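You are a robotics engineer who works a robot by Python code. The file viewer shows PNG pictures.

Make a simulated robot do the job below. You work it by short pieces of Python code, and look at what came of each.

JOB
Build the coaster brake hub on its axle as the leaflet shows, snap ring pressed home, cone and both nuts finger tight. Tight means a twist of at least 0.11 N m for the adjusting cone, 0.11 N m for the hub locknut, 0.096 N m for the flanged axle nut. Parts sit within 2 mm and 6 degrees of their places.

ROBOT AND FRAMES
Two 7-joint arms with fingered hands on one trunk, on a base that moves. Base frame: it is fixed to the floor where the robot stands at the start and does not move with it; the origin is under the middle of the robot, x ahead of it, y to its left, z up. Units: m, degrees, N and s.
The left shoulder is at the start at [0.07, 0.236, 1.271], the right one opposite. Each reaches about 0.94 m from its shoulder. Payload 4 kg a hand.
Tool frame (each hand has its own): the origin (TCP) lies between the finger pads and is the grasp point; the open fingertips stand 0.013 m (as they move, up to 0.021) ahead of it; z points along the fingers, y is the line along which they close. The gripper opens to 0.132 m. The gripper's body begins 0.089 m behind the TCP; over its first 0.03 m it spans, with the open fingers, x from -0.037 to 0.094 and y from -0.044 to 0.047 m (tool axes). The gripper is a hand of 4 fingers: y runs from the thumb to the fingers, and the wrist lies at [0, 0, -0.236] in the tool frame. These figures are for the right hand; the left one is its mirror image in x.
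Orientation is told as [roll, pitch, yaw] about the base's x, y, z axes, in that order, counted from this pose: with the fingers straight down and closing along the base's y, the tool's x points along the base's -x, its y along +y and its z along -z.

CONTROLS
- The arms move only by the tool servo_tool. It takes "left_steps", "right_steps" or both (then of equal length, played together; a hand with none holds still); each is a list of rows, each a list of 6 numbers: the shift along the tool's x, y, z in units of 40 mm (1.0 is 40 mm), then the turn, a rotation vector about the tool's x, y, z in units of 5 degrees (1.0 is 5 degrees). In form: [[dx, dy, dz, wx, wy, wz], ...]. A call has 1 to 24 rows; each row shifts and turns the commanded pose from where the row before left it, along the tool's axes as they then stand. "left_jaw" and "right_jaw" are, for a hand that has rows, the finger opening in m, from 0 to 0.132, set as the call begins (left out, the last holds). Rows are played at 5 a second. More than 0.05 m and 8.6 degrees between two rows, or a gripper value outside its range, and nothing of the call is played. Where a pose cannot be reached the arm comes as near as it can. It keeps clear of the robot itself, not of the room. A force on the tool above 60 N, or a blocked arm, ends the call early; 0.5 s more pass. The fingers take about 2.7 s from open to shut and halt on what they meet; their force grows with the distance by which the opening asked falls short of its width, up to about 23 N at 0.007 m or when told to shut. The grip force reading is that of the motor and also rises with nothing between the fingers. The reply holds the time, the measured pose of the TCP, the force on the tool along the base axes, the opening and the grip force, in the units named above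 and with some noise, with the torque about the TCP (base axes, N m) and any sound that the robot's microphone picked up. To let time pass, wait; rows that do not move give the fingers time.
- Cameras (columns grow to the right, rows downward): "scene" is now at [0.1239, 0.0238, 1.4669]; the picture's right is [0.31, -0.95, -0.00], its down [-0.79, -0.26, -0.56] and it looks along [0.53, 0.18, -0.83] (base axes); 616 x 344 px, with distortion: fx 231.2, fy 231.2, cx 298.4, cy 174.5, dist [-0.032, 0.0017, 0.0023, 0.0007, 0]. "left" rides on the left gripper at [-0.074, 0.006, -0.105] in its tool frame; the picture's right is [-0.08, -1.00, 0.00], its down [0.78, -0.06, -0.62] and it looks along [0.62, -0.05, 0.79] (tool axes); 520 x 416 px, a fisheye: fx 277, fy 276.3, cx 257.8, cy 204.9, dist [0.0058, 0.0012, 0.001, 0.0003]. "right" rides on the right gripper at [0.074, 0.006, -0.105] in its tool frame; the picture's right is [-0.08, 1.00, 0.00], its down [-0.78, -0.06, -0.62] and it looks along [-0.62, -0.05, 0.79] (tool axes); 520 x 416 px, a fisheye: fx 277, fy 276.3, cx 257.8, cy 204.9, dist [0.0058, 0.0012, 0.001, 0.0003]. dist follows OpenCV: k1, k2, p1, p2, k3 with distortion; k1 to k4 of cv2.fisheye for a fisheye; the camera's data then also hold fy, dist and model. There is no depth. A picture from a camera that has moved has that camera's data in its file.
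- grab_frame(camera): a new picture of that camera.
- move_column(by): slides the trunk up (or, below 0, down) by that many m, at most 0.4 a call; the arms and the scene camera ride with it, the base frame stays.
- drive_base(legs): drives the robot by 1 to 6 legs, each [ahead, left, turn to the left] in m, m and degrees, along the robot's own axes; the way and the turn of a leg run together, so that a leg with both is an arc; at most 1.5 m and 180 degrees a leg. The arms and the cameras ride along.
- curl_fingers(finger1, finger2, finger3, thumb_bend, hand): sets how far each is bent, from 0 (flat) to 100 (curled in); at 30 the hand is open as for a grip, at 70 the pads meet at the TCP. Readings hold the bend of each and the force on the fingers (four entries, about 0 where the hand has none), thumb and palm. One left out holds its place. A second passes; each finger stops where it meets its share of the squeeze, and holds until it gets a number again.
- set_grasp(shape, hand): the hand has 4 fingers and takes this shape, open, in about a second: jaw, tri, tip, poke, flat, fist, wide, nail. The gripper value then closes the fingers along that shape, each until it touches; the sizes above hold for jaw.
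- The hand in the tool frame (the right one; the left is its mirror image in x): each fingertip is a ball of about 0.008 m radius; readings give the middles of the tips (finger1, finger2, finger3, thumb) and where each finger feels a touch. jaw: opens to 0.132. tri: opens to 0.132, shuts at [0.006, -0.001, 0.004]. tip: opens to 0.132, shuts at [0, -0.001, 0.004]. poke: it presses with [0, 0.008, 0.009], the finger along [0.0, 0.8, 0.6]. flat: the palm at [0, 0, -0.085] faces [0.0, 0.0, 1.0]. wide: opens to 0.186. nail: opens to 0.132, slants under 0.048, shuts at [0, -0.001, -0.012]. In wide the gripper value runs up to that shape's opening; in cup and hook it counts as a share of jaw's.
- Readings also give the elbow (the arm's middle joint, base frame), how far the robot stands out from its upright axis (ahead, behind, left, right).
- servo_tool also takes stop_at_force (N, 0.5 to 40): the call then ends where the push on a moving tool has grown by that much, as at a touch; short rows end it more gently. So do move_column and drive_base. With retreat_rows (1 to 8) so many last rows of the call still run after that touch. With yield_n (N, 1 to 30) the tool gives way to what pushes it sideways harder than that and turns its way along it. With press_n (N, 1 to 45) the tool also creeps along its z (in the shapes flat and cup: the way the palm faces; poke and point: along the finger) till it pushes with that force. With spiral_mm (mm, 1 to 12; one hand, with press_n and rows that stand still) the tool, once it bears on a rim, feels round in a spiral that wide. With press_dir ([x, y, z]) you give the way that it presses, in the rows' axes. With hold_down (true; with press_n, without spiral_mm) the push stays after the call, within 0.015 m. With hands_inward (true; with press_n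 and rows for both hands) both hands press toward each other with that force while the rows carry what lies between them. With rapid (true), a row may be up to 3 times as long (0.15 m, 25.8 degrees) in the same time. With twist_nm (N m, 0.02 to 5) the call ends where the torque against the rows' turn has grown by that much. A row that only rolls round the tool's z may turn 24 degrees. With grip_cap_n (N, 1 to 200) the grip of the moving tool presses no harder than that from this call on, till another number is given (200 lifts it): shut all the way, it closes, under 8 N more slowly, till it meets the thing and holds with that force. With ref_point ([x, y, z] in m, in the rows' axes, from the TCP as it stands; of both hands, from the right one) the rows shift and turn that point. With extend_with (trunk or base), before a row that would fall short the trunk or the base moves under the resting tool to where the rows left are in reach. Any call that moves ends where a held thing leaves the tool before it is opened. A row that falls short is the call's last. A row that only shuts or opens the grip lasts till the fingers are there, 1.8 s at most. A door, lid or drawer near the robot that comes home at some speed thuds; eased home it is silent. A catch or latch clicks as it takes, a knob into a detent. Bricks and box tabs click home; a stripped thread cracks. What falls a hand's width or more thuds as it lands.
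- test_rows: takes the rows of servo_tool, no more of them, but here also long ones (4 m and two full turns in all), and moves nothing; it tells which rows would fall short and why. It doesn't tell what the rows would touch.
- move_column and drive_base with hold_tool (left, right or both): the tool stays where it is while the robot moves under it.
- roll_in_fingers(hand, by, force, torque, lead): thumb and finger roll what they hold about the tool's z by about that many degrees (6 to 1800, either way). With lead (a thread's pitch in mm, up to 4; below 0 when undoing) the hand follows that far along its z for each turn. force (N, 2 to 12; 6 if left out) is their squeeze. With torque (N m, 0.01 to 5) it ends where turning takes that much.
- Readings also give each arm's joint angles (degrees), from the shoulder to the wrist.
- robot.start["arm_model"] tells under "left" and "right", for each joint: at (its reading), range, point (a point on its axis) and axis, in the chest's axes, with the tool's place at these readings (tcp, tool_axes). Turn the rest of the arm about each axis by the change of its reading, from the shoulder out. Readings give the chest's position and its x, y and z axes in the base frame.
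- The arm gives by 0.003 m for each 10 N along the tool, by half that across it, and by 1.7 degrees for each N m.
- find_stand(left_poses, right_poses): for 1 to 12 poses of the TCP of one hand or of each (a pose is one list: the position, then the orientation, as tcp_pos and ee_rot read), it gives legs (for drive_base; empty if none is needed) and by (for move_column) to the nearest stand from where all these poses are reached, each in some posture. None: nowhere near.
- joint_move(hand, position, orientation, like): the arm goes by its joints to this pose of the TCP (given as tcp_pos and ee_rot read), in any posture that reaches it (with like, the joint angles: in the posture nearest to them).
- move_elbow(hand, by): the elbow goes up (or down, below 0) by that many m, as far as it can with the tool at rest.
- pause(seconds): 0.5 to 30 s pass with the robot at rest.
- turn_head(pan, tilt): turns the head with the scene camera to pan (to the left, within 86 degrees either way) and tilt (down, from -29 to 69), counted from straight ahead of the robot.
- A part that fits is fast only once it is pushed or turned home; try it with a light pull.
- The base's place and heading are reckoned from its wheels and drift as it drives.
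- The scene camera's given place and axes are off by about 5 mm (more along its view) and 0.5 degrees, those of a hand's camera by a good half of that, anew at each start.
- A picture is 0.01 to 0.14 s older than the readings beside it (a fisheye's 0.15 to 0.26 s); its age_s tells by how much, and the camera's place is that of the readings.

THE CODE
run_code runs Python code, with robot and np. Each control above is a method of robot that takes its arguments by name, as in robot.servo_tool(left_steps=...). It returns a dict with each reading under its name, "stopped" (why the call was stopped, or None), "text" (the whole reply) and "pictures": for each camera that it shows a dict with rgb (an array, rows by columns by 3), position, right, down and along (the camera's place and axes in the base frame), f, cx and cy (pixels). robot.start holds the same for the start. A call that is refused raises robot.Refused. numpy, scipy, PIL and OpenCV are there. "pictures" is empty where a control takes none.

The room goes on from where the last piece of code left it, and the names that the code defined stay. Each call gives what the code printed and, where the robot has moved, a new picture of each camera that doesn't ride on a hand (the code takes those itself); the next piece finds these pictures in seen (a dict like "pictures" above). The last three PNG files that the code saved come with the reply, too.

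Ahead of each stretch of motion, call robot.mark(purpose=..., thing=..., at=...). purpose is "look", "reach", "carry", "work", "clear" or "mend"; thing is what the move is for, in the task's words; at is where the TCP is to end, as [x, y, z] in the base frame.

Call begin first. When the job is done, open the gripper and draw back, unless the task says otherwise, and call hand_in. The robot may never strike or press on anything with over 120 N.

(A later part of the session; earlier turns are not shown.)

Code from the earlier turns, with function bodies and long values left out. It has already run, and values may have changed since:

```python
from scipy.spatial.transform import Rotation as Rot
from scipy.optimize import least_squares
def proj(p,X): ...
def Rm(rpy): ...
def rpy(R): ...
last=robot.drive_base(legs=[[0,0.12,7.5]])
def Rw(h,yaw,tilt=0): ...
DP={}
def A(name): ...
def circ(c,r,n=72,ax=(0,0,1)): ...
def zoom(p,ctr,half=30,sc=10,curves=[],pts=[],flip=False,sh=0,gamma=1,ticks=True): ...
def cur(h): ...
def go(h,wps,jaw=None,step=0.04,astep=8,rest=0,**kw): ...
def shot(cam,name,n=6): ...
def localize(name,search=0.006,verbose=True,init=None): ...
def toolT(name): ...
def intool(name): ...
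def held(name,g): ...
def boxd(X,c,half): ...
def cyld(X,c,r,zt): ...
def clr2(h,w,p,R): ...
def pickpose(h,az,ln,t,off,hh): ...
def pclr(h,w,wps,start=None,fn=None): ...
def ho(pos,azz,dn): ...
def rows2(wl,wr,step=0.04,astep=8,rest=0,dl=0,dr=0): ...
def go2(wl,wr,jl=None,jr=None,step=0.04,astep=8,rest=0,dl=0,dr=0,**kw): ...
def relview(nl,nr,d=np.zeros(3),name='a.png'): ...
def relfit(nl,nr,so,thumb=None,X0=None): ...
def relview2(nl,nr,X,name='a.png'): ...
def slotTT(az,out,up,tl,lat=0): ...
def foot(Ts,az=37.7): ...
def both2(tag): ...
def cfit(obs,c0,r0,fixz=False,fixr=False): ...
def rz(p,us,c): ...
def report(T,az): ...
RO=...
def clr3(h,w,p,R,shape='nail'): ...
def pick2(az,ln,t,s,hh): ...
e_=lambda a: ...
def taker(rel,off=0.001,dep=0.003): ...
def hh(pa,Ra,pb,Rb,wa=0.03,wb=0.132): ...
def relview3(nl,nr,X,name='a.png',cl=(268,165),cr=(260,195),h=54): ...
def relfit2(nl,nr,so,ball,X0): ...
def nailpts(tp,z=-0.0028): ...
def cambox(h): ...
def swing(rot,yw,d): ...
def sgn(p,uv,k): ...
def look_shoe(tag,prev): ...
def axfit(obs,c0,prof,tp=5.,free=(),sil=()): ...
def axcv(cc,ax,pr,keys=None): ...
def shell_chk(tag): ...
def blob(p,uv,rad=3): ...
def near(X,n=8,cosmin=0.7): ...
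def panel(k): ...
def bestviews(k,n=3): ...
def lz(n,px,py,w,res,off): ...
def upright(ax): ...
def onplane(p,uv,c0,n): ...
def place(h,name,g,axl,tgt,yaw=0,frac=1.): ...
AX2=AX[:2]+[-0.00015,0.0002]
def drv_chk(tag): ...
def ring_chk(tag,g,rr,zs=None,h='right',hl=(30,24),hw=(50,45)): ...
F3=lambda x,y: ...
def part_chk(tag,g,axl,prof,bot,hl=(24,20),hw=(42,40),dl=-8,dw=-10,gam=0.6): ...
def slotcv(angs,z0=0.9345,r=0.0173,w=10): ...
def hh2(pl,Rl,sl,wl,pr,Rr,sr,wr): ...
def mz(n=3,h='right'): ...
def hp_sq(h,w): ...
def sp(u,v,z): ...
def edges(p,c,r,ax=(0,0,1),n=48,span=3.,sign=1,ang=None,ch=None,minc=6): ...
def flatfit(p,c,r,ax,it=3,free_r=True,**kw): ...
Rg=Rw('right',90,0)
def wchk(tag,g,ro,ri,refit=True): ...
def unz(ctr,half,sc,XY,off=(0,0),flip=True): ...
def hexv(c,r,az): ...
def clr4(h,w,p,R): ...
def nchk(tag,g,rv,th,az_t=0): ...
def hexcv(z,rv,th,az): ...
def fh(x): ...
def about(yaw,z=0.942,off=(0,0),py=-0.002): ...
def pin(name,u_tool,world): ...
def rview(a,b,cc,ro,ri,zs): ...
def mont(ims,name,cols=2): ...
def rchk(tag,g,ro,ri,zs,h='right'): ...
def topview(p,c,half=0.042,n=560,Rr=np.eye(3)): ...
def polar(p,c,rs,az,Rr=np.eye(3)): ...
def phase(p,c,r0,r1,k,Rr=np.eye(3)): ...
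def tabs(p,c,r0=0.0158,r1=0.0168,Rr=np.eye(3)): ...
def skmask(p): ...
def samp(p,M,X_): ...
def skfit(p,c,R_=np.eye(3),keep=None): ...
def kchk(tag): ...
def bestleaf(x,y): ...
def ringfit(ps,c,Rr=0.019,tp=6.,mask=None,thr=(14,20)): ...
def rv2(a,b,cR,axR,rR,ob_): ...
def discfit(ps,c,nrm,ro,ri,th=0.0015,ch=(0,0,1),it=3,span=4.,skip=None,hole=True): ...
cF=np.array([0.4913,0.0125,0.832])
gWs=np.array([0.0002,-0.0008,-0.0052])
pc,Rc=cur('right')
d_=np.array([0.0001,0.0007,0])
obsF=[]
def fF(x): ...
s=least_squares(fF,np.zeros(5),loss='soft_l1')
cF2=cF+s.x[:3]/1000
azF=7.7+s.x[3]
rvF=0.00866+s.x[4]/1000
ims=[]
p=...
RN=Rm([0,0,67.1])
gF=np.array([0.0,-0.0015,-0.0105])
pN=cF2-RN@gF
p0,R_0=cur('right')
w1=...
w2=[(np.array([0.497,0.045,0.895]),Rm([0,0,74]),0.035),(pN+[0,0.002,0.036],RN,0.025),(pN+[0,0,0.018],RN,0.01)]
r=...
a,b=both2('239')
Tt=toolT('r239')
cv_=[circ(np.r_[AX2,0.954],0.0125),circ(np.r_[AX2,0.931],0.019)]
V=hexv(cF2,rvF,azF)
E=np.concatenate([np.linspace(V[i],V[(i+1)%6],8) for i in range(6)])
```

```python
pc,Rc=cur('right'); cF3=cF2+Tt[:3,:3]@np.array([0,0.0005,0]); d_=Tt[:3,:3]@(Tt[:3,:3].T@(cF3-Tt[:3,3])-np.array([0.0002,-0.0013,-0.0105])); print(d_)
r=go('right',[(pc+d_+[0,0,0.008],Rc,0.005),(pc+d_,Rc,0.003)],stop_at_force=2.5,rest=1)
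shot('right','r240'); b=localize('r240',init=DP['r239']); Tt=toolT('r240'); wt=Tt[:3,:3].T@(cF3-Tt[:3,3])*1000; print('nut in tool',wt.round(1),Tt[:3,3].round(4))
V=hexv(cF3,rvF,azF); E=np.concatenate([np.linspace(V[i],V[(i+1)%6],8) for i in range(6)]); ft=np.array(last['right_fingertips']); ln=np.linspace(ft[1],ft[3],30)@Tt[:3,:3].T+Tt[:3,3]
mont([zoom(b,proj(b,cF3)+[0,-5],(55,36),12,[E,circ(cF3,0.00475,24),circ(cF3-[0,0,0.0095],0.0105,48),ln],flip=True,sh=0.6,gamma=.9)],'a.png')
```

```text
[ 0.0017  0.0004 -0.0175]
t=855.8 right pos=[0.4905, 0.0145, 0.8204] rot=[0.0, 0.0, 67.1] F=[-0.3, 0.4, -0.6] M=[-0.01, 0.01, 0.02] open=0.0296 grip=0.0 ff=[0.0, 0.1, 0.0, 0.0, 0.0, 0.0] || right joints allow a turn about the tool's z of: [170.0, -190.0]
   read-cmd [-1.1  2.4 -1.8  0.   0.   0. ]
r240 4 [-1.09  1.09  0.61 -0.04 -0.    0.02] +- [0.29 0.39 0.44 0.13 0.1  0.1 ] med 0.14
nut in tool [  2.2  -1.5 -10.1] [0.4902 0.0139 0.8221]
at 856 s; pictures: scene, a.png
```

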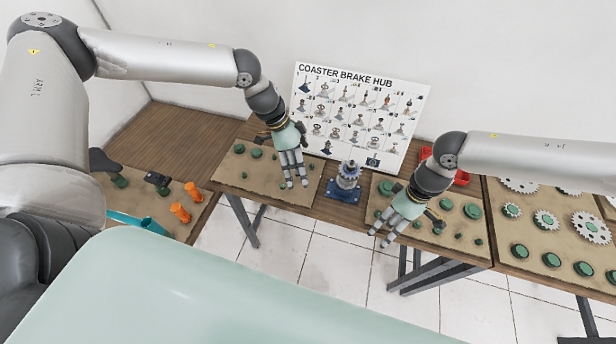

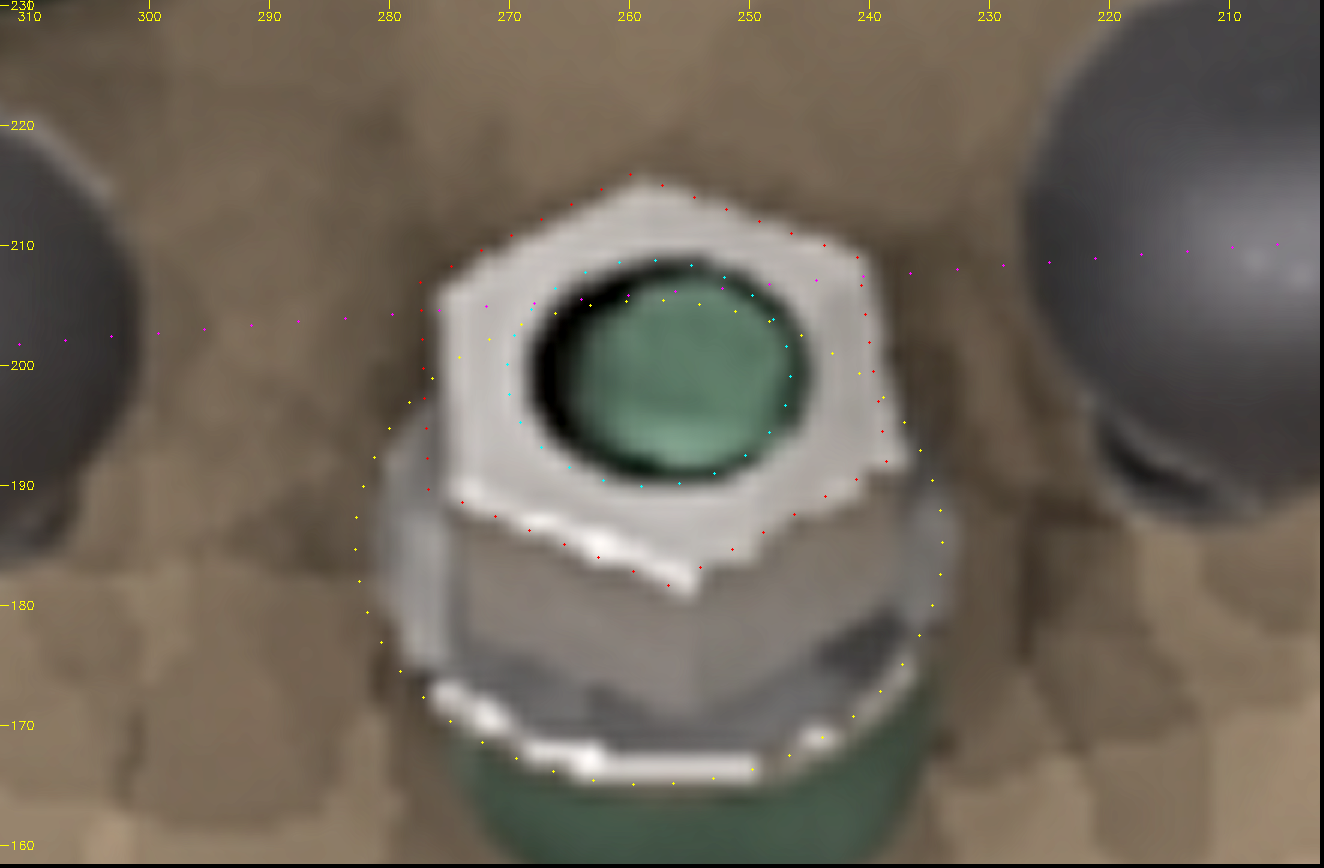

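```python
pc,Rc=cur('right'); d_=Rc@np.array([0.0022,-0.0005,0.0003])
r=go('right',[(pc+d_,Rc,0.003)],rest=1)
shot('right','r241'); b=localize('r241',init=DP['r240']); q=intool('r241')
g1,r1=flatfit(q,[0.0005,-0.0015,-0.0104],0.00475,(0,0,1),sign=1,ch=(1,0,0),span=5)
im1=zoom(q,proj(q,g1)+[0,-5],(55,32),10,[circ(g1,r1,24)],flip=True,sh=0.6,gamma=.9); ims=[im1]
if abs(g1[0])<0.0012:
    r=go('right',[],jaw=0.0,rest=5,grip_cap_n=6)
    print(r['right_fingertips'],r.get('right_touch'))
    shot('right','r242'); b=localize('r242',init=DP['r241']); q=intool('r242')
    g1,r1=flatfit(q,g1,0.00475,(0,0,1),sign=1,ch=(1,0,0),span=4)
    ims.append(zoom(q,proj(q,g1)+[0,-5],(55,32),10,[circ(g1,r1,24)],flip=True,sh=0.6,gamma=.9))
mont(ims,'a.png',1)
```

```text
t=856.4 right pos=[0.4893, 0.0112, 0.8201] rot=[0.0, 0.0, 67.1] F=[0.4, -0.5, 0.2] M=[0.0, -0.01, 0.0] open=0.0296 grip=0.0 ff=[0.0, 0.0, 0.1, 0.0, 0.1, 0.0] || right joints allow a turn about the tool's z of: [170.0, -190.0]
   read-cmd [-1.9  1.3 -1.8  0.   0.   0. ]
r241 4 [-0.93  1.86 -0.6  -0.17  0.05 -0.  ] +- [0.3  0.44 0.45 0.13 0.1  0.11] med 0.32
flatfit [ -0.42  -2.08 -10.4 ] r 4.91 48 rms 0.06
t=858.7 right pos=[0.4895, 0.0113, 0.8203] rot=[-0.1, 0.0, 67.1] F=[0.4, -0.1, 0.7] M=[0.0, -0.01, 0.03] open=0.0099 grip=6.7 ff=[0.0, 5.0, 0.0, 0.0, 5.7, 0.0] || right joints allow a turn about the tool's z of: [170.0, -190.0]
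   read-cmd [-1.7  1.4 -1.6 -0.  -0.1 -0. ]
[[0.0233, 0.0867, 0.0], [0.0, 0.0117, -0.0115], [-0.0233, 0.0866, -0.0005], [0.0007, -0.0179, -0.013]] [None, [0.0006, 0.0054, -0.011], None, [-0.0001, -0.0105, -0.0112]]
r242 3 [-1.06  1.43 -0.81 -0.09 -0.02  0.02] +- [0.43 0.43 0.47 0.13 0.11 0.12] med 0.25
flatfit [ -0.73  -1.95 -10.4 ] r 4.88 48 rms 0.09
at 859 s; pictures: scene, a.png
```

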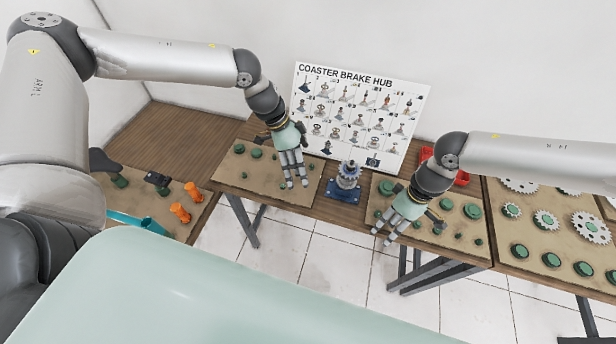

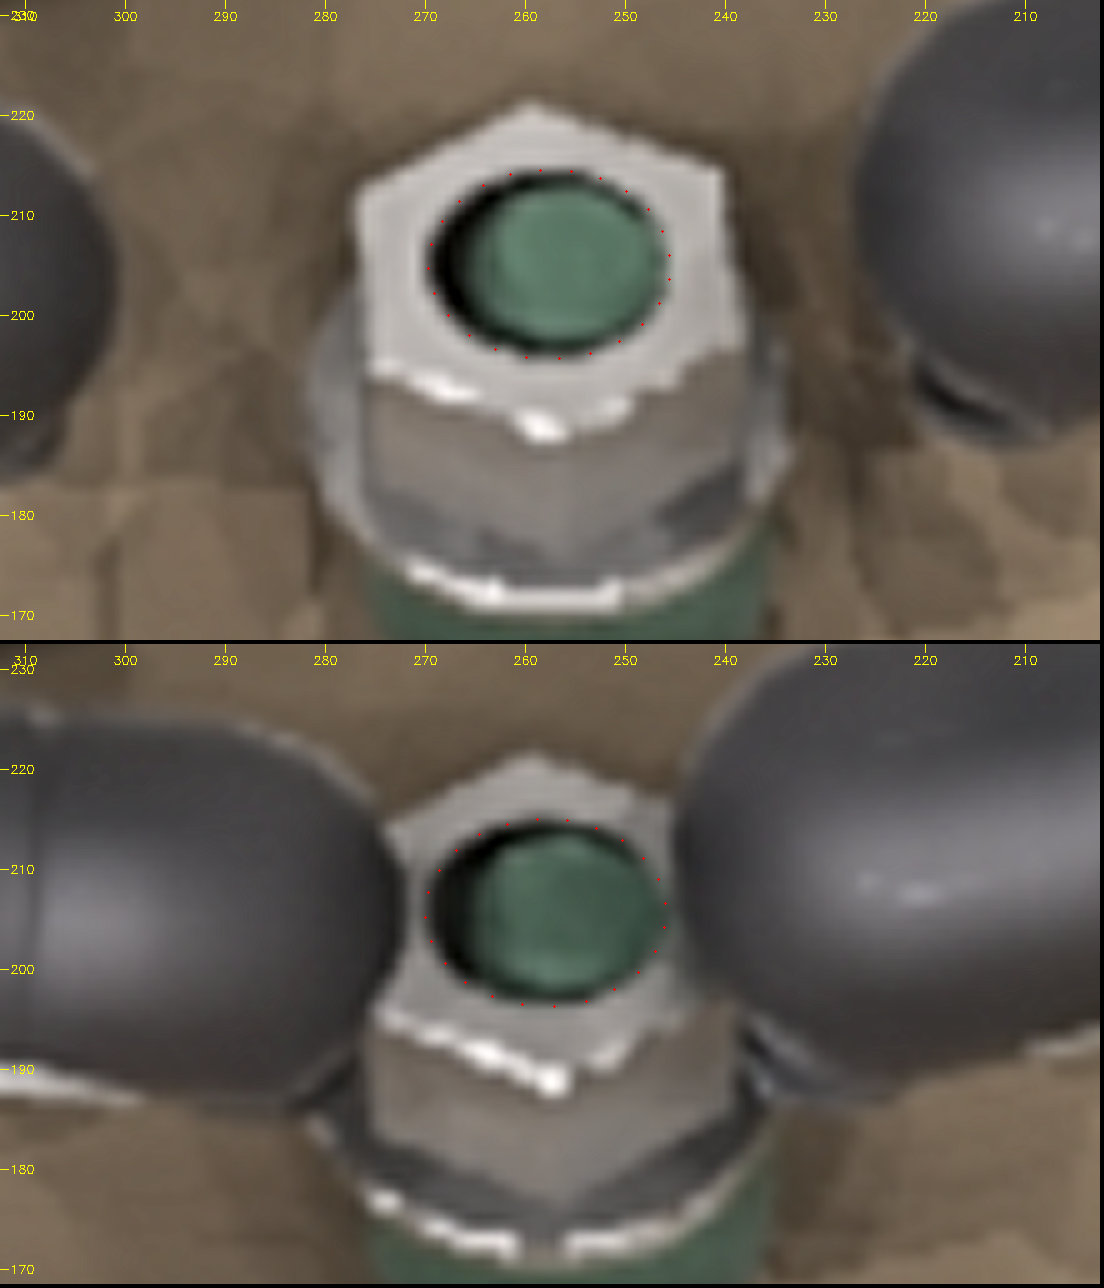

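```python
gF=np.array([-0.0003,-0.0019,-0.011])
pc,Rc=cur('right'); tgt=np.r_[AX2,0.978]-Rg@np.r_[gF[:2],0]
robot.mark(purpose='carry',thing='flanged axle nut',at=[float(v) for v in np.r_[tgt[:2],0.9585].round(4)])
r=go('right',[(pc+[0,0,0.015],Rc,0.004)],stop_at_force=3.5)
if not r['stopped']:
    w_=[(pc+[0,0.003,0.035],Rc,0.02),(np.array([0.502,0.080,0.925]),Rm([0,0,82]),0.035),(np.array([0.514,0.150,0.980]),Rm([0,0,94]),0.03),(tgt+[-0.001,-0.010,0.004],Rg,0.02),(tgt,Rg,0.006)]
    pclr('right',0.010,w_,fn=clr4)
    r=go('right',w_,rest=1)
    a,b,cc=nchk('243',gF,0.00866,0.009)
    q=intool('r243'); g1,r1=flatfit(q,gF,0.00475,(0,0,1),sign=1,ch=(0,0,1),span=3)
    print(r['right_fingertips'],r.get('right_touch'))
```

```text
t=859.9 right pos=[0.4889, 0.0117, 0.8373] rot=[0.0, -0.1, 67.1] F=[0.2, -0.6, -0.4] M=[0.0, 0.03, 0.02] open=0.0097 grip=5.8 ff=[0.1, 4.9, 0.1, 0.1, 4.7, 0.0] || right joints allow a turn about the tool's z of: [160.0, -190.0]
   read-cmd [-2.3  1.8  0.4  0.1 -0.   0. ]
{'fnut': 10.0}
{}
{}
{'axle': 17.3}
{'axle': 13.0}
t=863.3 right pos=[0.518, 0.1929, 0.9786] rot=[-0.3, -0.3, 97.5] F=[0.1, 0.5, 0.2] M=[-0.02, 0.0, -0.03] open=0.0096 grip=6.0 ff=[0.0, 4.8, 0.0, 0.0, 4.5, 0.1] || right joints allow a turn about the tool's z of: [180.0, -180.0]
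   read-cmd [-2.2  0.3  0.6  0.3 -0.3 -0.2]
l243 31 [ 0.75 -0.11 -0.93 -0.1  -0.03 -0.07] +- [0.17 0.13 0.17 0.03 0.04 0.04] med 0.20
r243 27 [-1.08  1.94  0.09  0.14  0.08 -0.02] +- [0.16 0.21 0.19 0.06 0.06 0.04] med 0.08
centre-AX [-2.17  2.25] top 0.9893 bias [-2.   2.1  0.3]
flatfit [  0.31  -1.72 -11.  ] r 4.53 44 rms 0.33
[[0.0238, 0.0859, 0.0005], [0.0, 0.0117, -0.0115], [-0.0229, 0.0784, 0.0043], [0.0, -0.0164, -0.012]] [None, [-0.001, 0.005, -0.0086], None, [0.0003, -0.0108, -0.0089]]
at 863 s; pictures: scene, a.png
```

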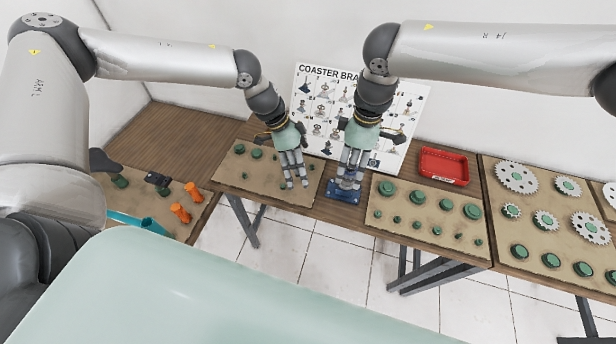

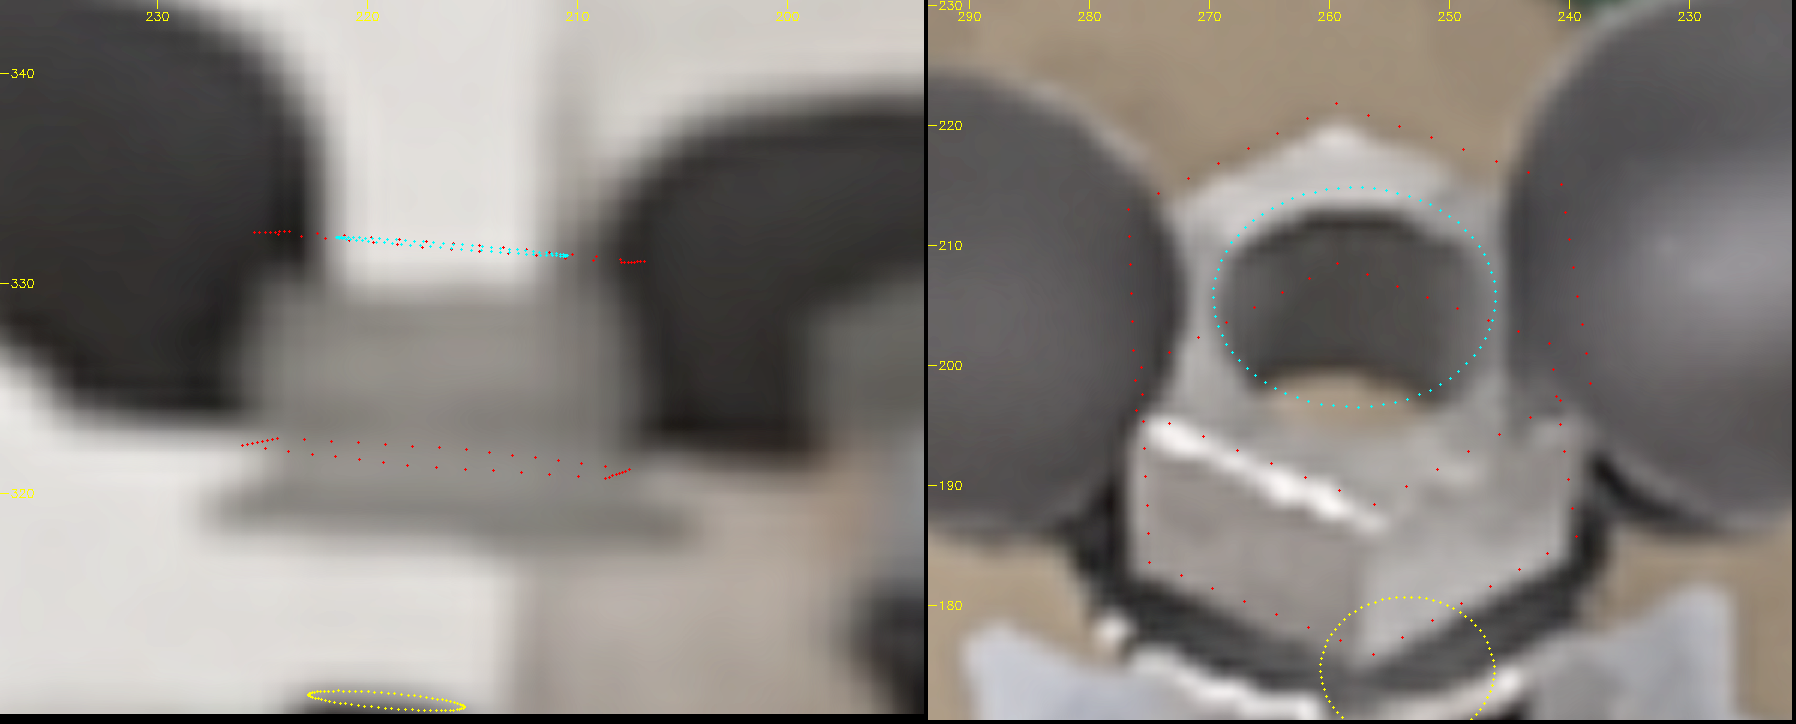

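```python
def nutcv(c,Rn_):
    V=hexv([0,0,0],0.00866,0); E=np.concatenate([np.linspace(V[i],V[(i+1)%6],8) for i in range(6)])
    Vv=np.concatenate([np.linspace(v,v+[0,0,0.009],6) for v in V])
    f=lambda P_:P_@Rn_.T+c
    return [f(np.r_[E,E+[0,0,0.009],Vv]),f(circ([0,0,0],0.00475,36)),f(np.r_[circ([0,0,0.0093],0.0105,60),circ([0,0,0.011],0.0105,60)]),f(circ([0,0,0.011],0.00475,36))]
def nshow(tag,g,tl=(0,0,0),axle=True):
    a,b=A('l'+tag),A('r'+tag); Tt=toolT('r'+tag); cc=held('r'+tag,g); Rn_=Tt[:3,:3]@Rot.from_rotvec(np.radians(tl)).as_matrix()
    bot=cc+Rn_[:,2]*0.011; print('top-AX2',((cc[:2]-AX2)*1000).round(2),'bottom-AX2',((bot[:2]-AX2)*1000).round(2),'top z',cc[2].round(4),'lean',np.degrees(-Rn_[:2,2]).round(1))
    cv_=nutcv(cc,Rn_)+[circ(np.r_[AX2,0.9695],0.0033)]
    mont([zoom(a,proj(a,cc)+[0,-8],(20,18),23,cv_,flip=True,sh=0.8,gamma=.9),zoom(b,proj(b,cc)+[0,-12],(33,32),14,cv_,flip=True,sh=0.7,gamma=.9)],'a.png')
    return cc,Rn_
gF=np.array([-0.0004,-0.0016,-0.0092]); tlF=np.array([-2.5,0,0]); _=nshow('243',gF,tlF)
```

```text
top-AX2 [-2.33  2.12] bottom-AX2 [-2.8   2.11] top z 0.9875 lean [2.4 0.1]
at 863 s; pictures: a.png
```

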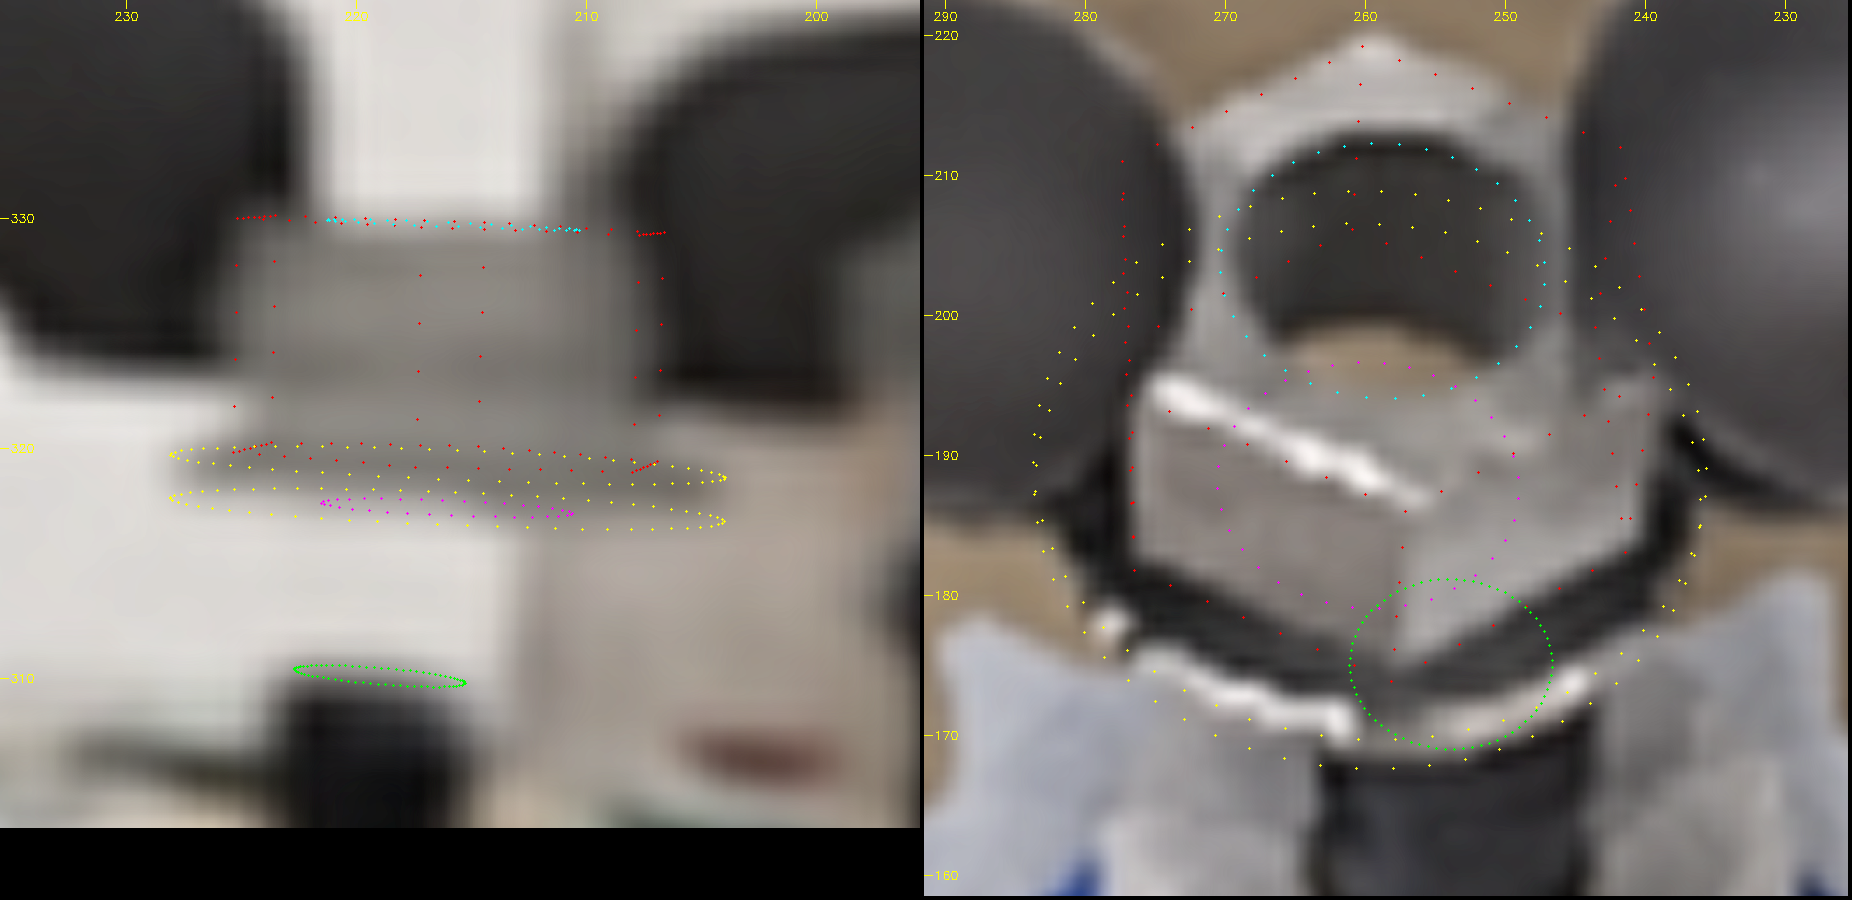

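```python
gF=np.array([-0.0008,-0.0019,-0.0091]); tlF=np.array([-2.0,0,0]); axl=-Rot.from_rotvec(np.radians(tlF)).as_matrix()[:,2]
pn,Rn=place('right','r243',gF,axl,np.r_[AX2+[-0.0002,0.0002],0.9838]); print((pn-cur('right')[0]).round(4),rpy(Rn).round(1))
r=go('right',[(pn,Rn,0.003)],stop_at_force=1.5,rest=1)
both2('244'); _=nshow('244',gF,tlF)
```

```text
[ 0.0022 -0.0024 -0.0037] [-1.9  0.3 97.7]
t=864.3 right pos=[0.5203, 0.1909, 0.9748] rot=[-1.9, 0.0, 97.4] F=[0.0, 0.6, -0.3] M=[0.02, 0.01, -0.01] open=0.0096 grip=6.0 ff=[0.0, 4.8, 0.1, 0.0, 4.7, 0.0] || right joints allow a turn about the tool's z of: [180.0, -180.0]
   read-cmd [-2.1  0.7  0.5  0.3  0.1 -0.3]
l244 31 [ 0.77 -0.08 -0.99 -0.09 -0.03 -0.05] +- [0.17 0.13 0.16 0.03 0.04 0.04] med 0.19
r244 27 [-0.9   0.74 -0.21 -0.07  0.48  0.01] +- [0.16 0.17 0.18 0.05 0.06 0.04] med 0.09
top-AX2 [ 0.11 -0.94] bottom-AX2 [ 0.02 -0.98] top z 0.9834 lean [0.5 0.2]
at 864 s; pictures: scene, a.png
```

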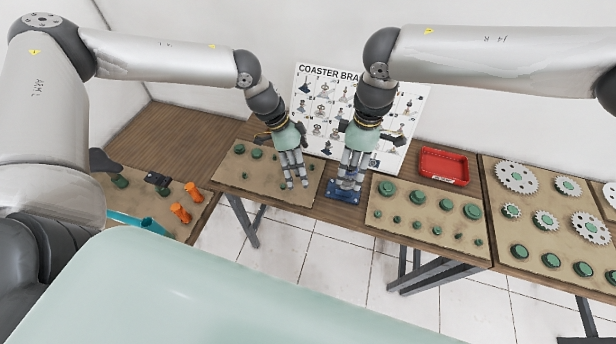

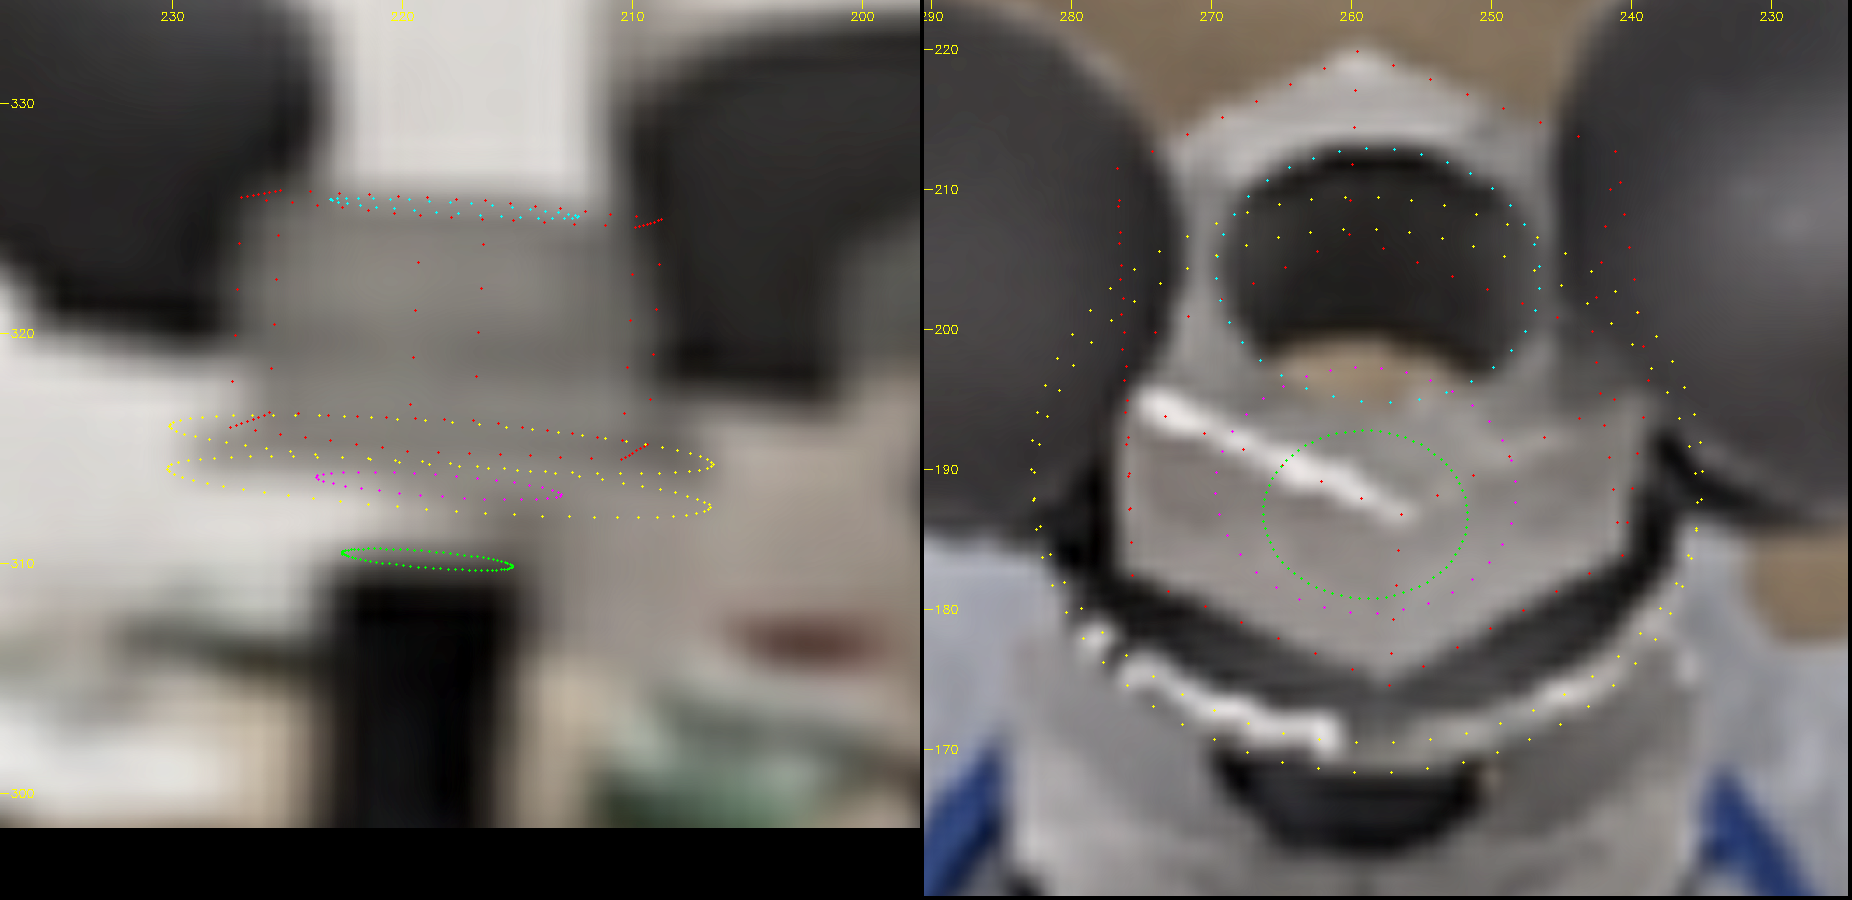

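```python
pc,Rc=cur('right'); d_=np.array([0.0002,0.0009,0])
r=go('right',[(pc+d_+[0,0,-0.001],Rc,0.002),(pc+d_+[0,0,-0.007],Rc,0.0015),(pc+d_+[0,0,-0.019],Rc,0.002)],stop_at_force=2.5)
both2('245'); _=nshow('245',gF,tlF); print(r['right_fingertips'],r.get('right_touch'))
```

```text
t=866.2 right pos=[0.5197, 0.1916, 0.9673] rot=[-2.0, -0.1, 97.6] F=[-0.7, 0.9, -0.4] M=[-0.01, -0.02, -0.01] open=0.0086 grip=6.2 ff=[0.1, 4.2, 0.0, 0.0, 5.6, 0.0] STOPPED: stopped in row 7 (right hand): the force on the tool changed by as much as was asked; the commanded pose now lies on the row's line, as far along as the tool got || right joints allow a turn about the tool's z of: [180.0, -180.0] | stopped in row 7 (right hand): the force on the tool changed by as much as was asked; the commanded pose now lies on the row's line, as far along as the tool got
l245 31 [ 0.83  0.19 -1.11 -0.11 -0.02 -0.05] +- [0.17 0.13 0.17 0.03 0.04 0.04] med 0.20
r245 27 [ 0.59 -0.44 -0.46 -0.18  0.07  0.06] +- [0.16 0.18 0.19 0.05 0.06 0.04] med 0.09
top-AX2 [ 0.24 -0.98] bottom-AX2 [ 0.23 -1.  ] top z 0.9762 lean [0.1 0.1]
[[0.0238, 0.0859, 0.0005], [0.0003, 0.0099, -0.011], [-0.0223, 0.0762, 0.005], [0.0001, -0.016, -0.0123]] [None, [0.0, 0.005, -0.004], None, [-0.0024, -0.0105, -0.0047]]
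at 866 s; pictures: scene, a.png
```

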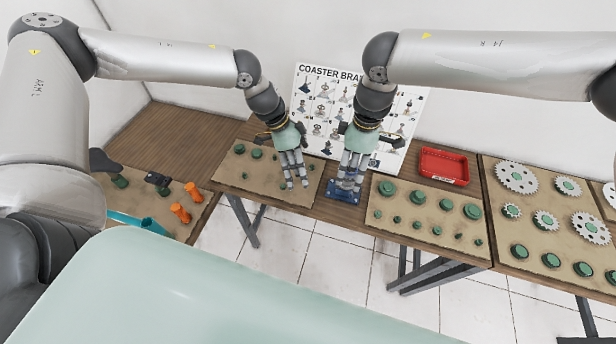

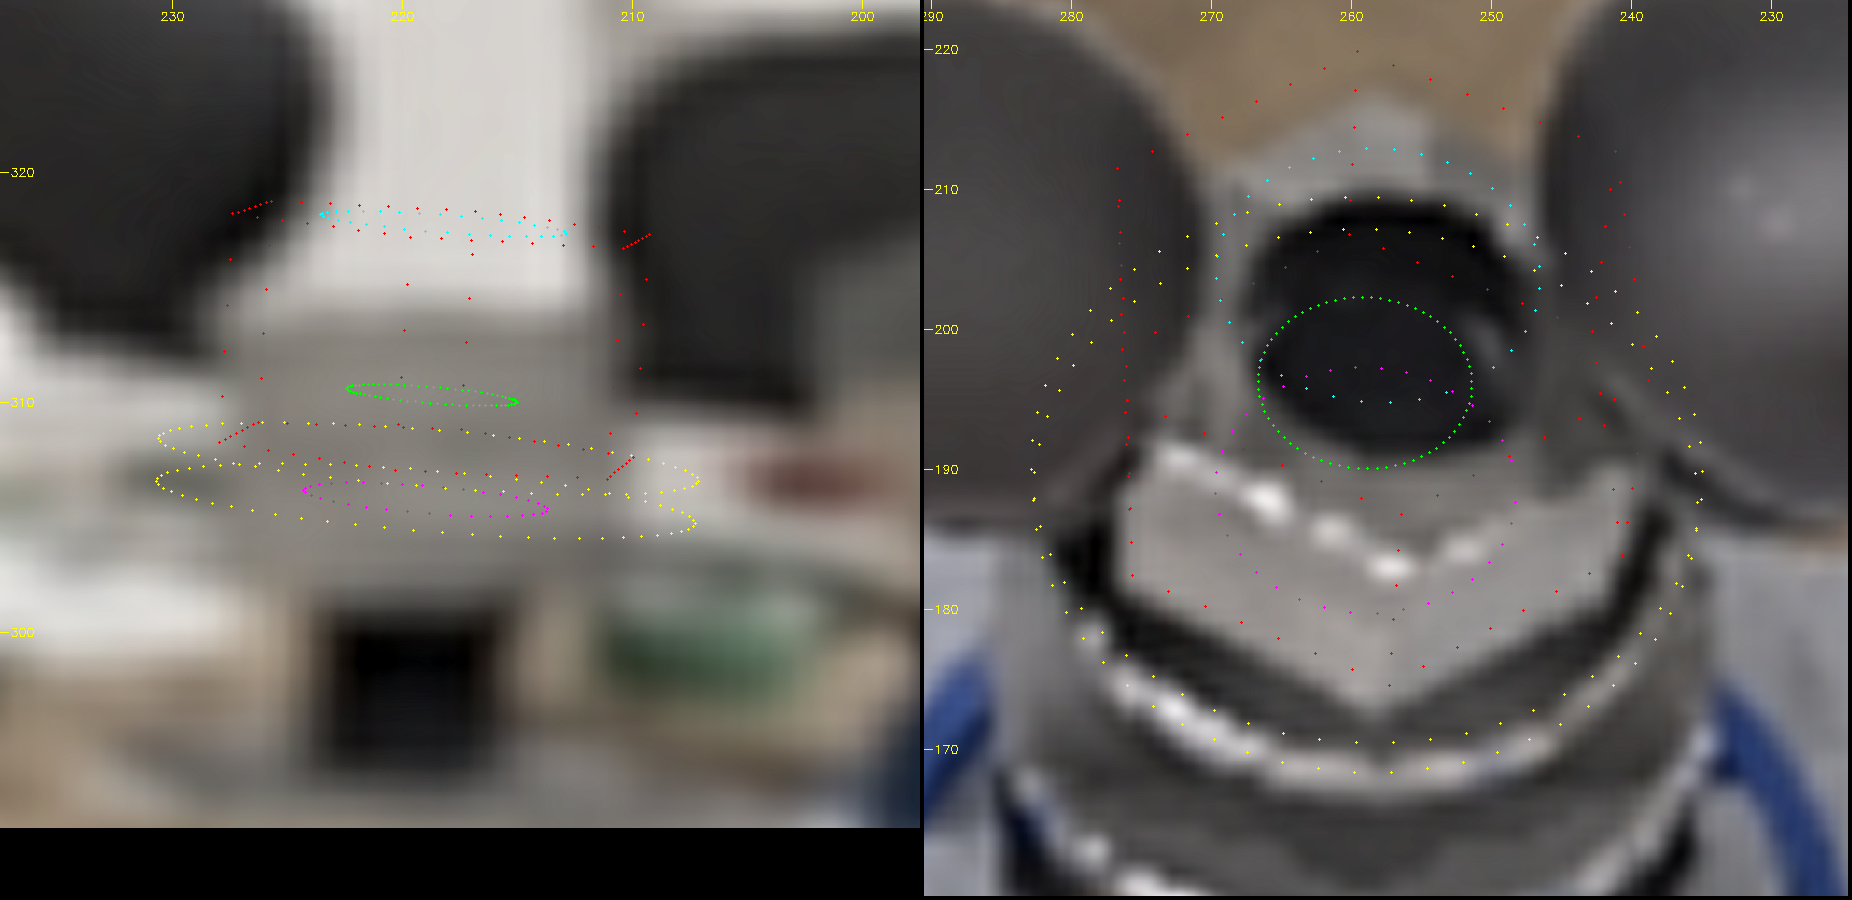

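```python
pc,Rc=cur('right'); d_=np.array([-0.0001,0.0007,0])
r=go('right',[(pc+d_+[0,0,-0.001],Rc,0.002),(pc+d_+[0,0,-0.010],Rc,0.0015)],stop_at_force=3.0)
gF=np.array([0.0,-0.0021,-0.0058]); tlF=np.array([-2.0,0,0])
both2('246'); _=nshow('246',gF,tlF); print(r['right_fingertips'],r.get('right_touch'))
```

```text
t=867.7 right pos=[0.5204, 0.1911, 0.9639] rot=[-2.0, -0.1, 97.5] F=[-2.5, -0.2, -0.5] M=[0.01, -0.03, -0.03] open=0.0085 grip=5.8 ff=[0.0, 5.6, 0.0, 0.1, 4.4, 0.0] STOPPED: stopped in row 5 (right hand): the force on the tool changed by as much as was asked; the commanded pose now lies on the row's line, as far along as the tool got || right joints allow a turn about the tool's z of: [180.0, -180.0] | stopped in row 5 (right hand): the force on the tool changed by as much as was asked; the commanded pose now lies on the row's line, as far along as the tool got
l246 30 [ 0.79  0.09 -1.02 -0.11 -0.01 -0.05] +- [0.17 0.13 0.16 0.03 0.04 0.04] med 0.21
r246 28 [ 0.26  0.43  0.11 -0.18  0.18  0.13] +- [0.15 0.17 0.18 0.05 0.06 0.04] med 0.08
top-AX2 [ 0.73 -1.12] bottom-AX2 [ 0.7  -1.14] top z 0.9701 lean [0.1 0.1]
[[0.0238, 0.0859, 0.0005], [0.0001, 0.011, -0.011], [-0.0223, 0.0762, 0.005], [0.0002, -0.0148, -0.0135]] [None, [0.0015, 0.0046, -0.0038], None, [-0.0016, -0.01, -0.004]]
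at 868 s; pictures: scene, a.png
```

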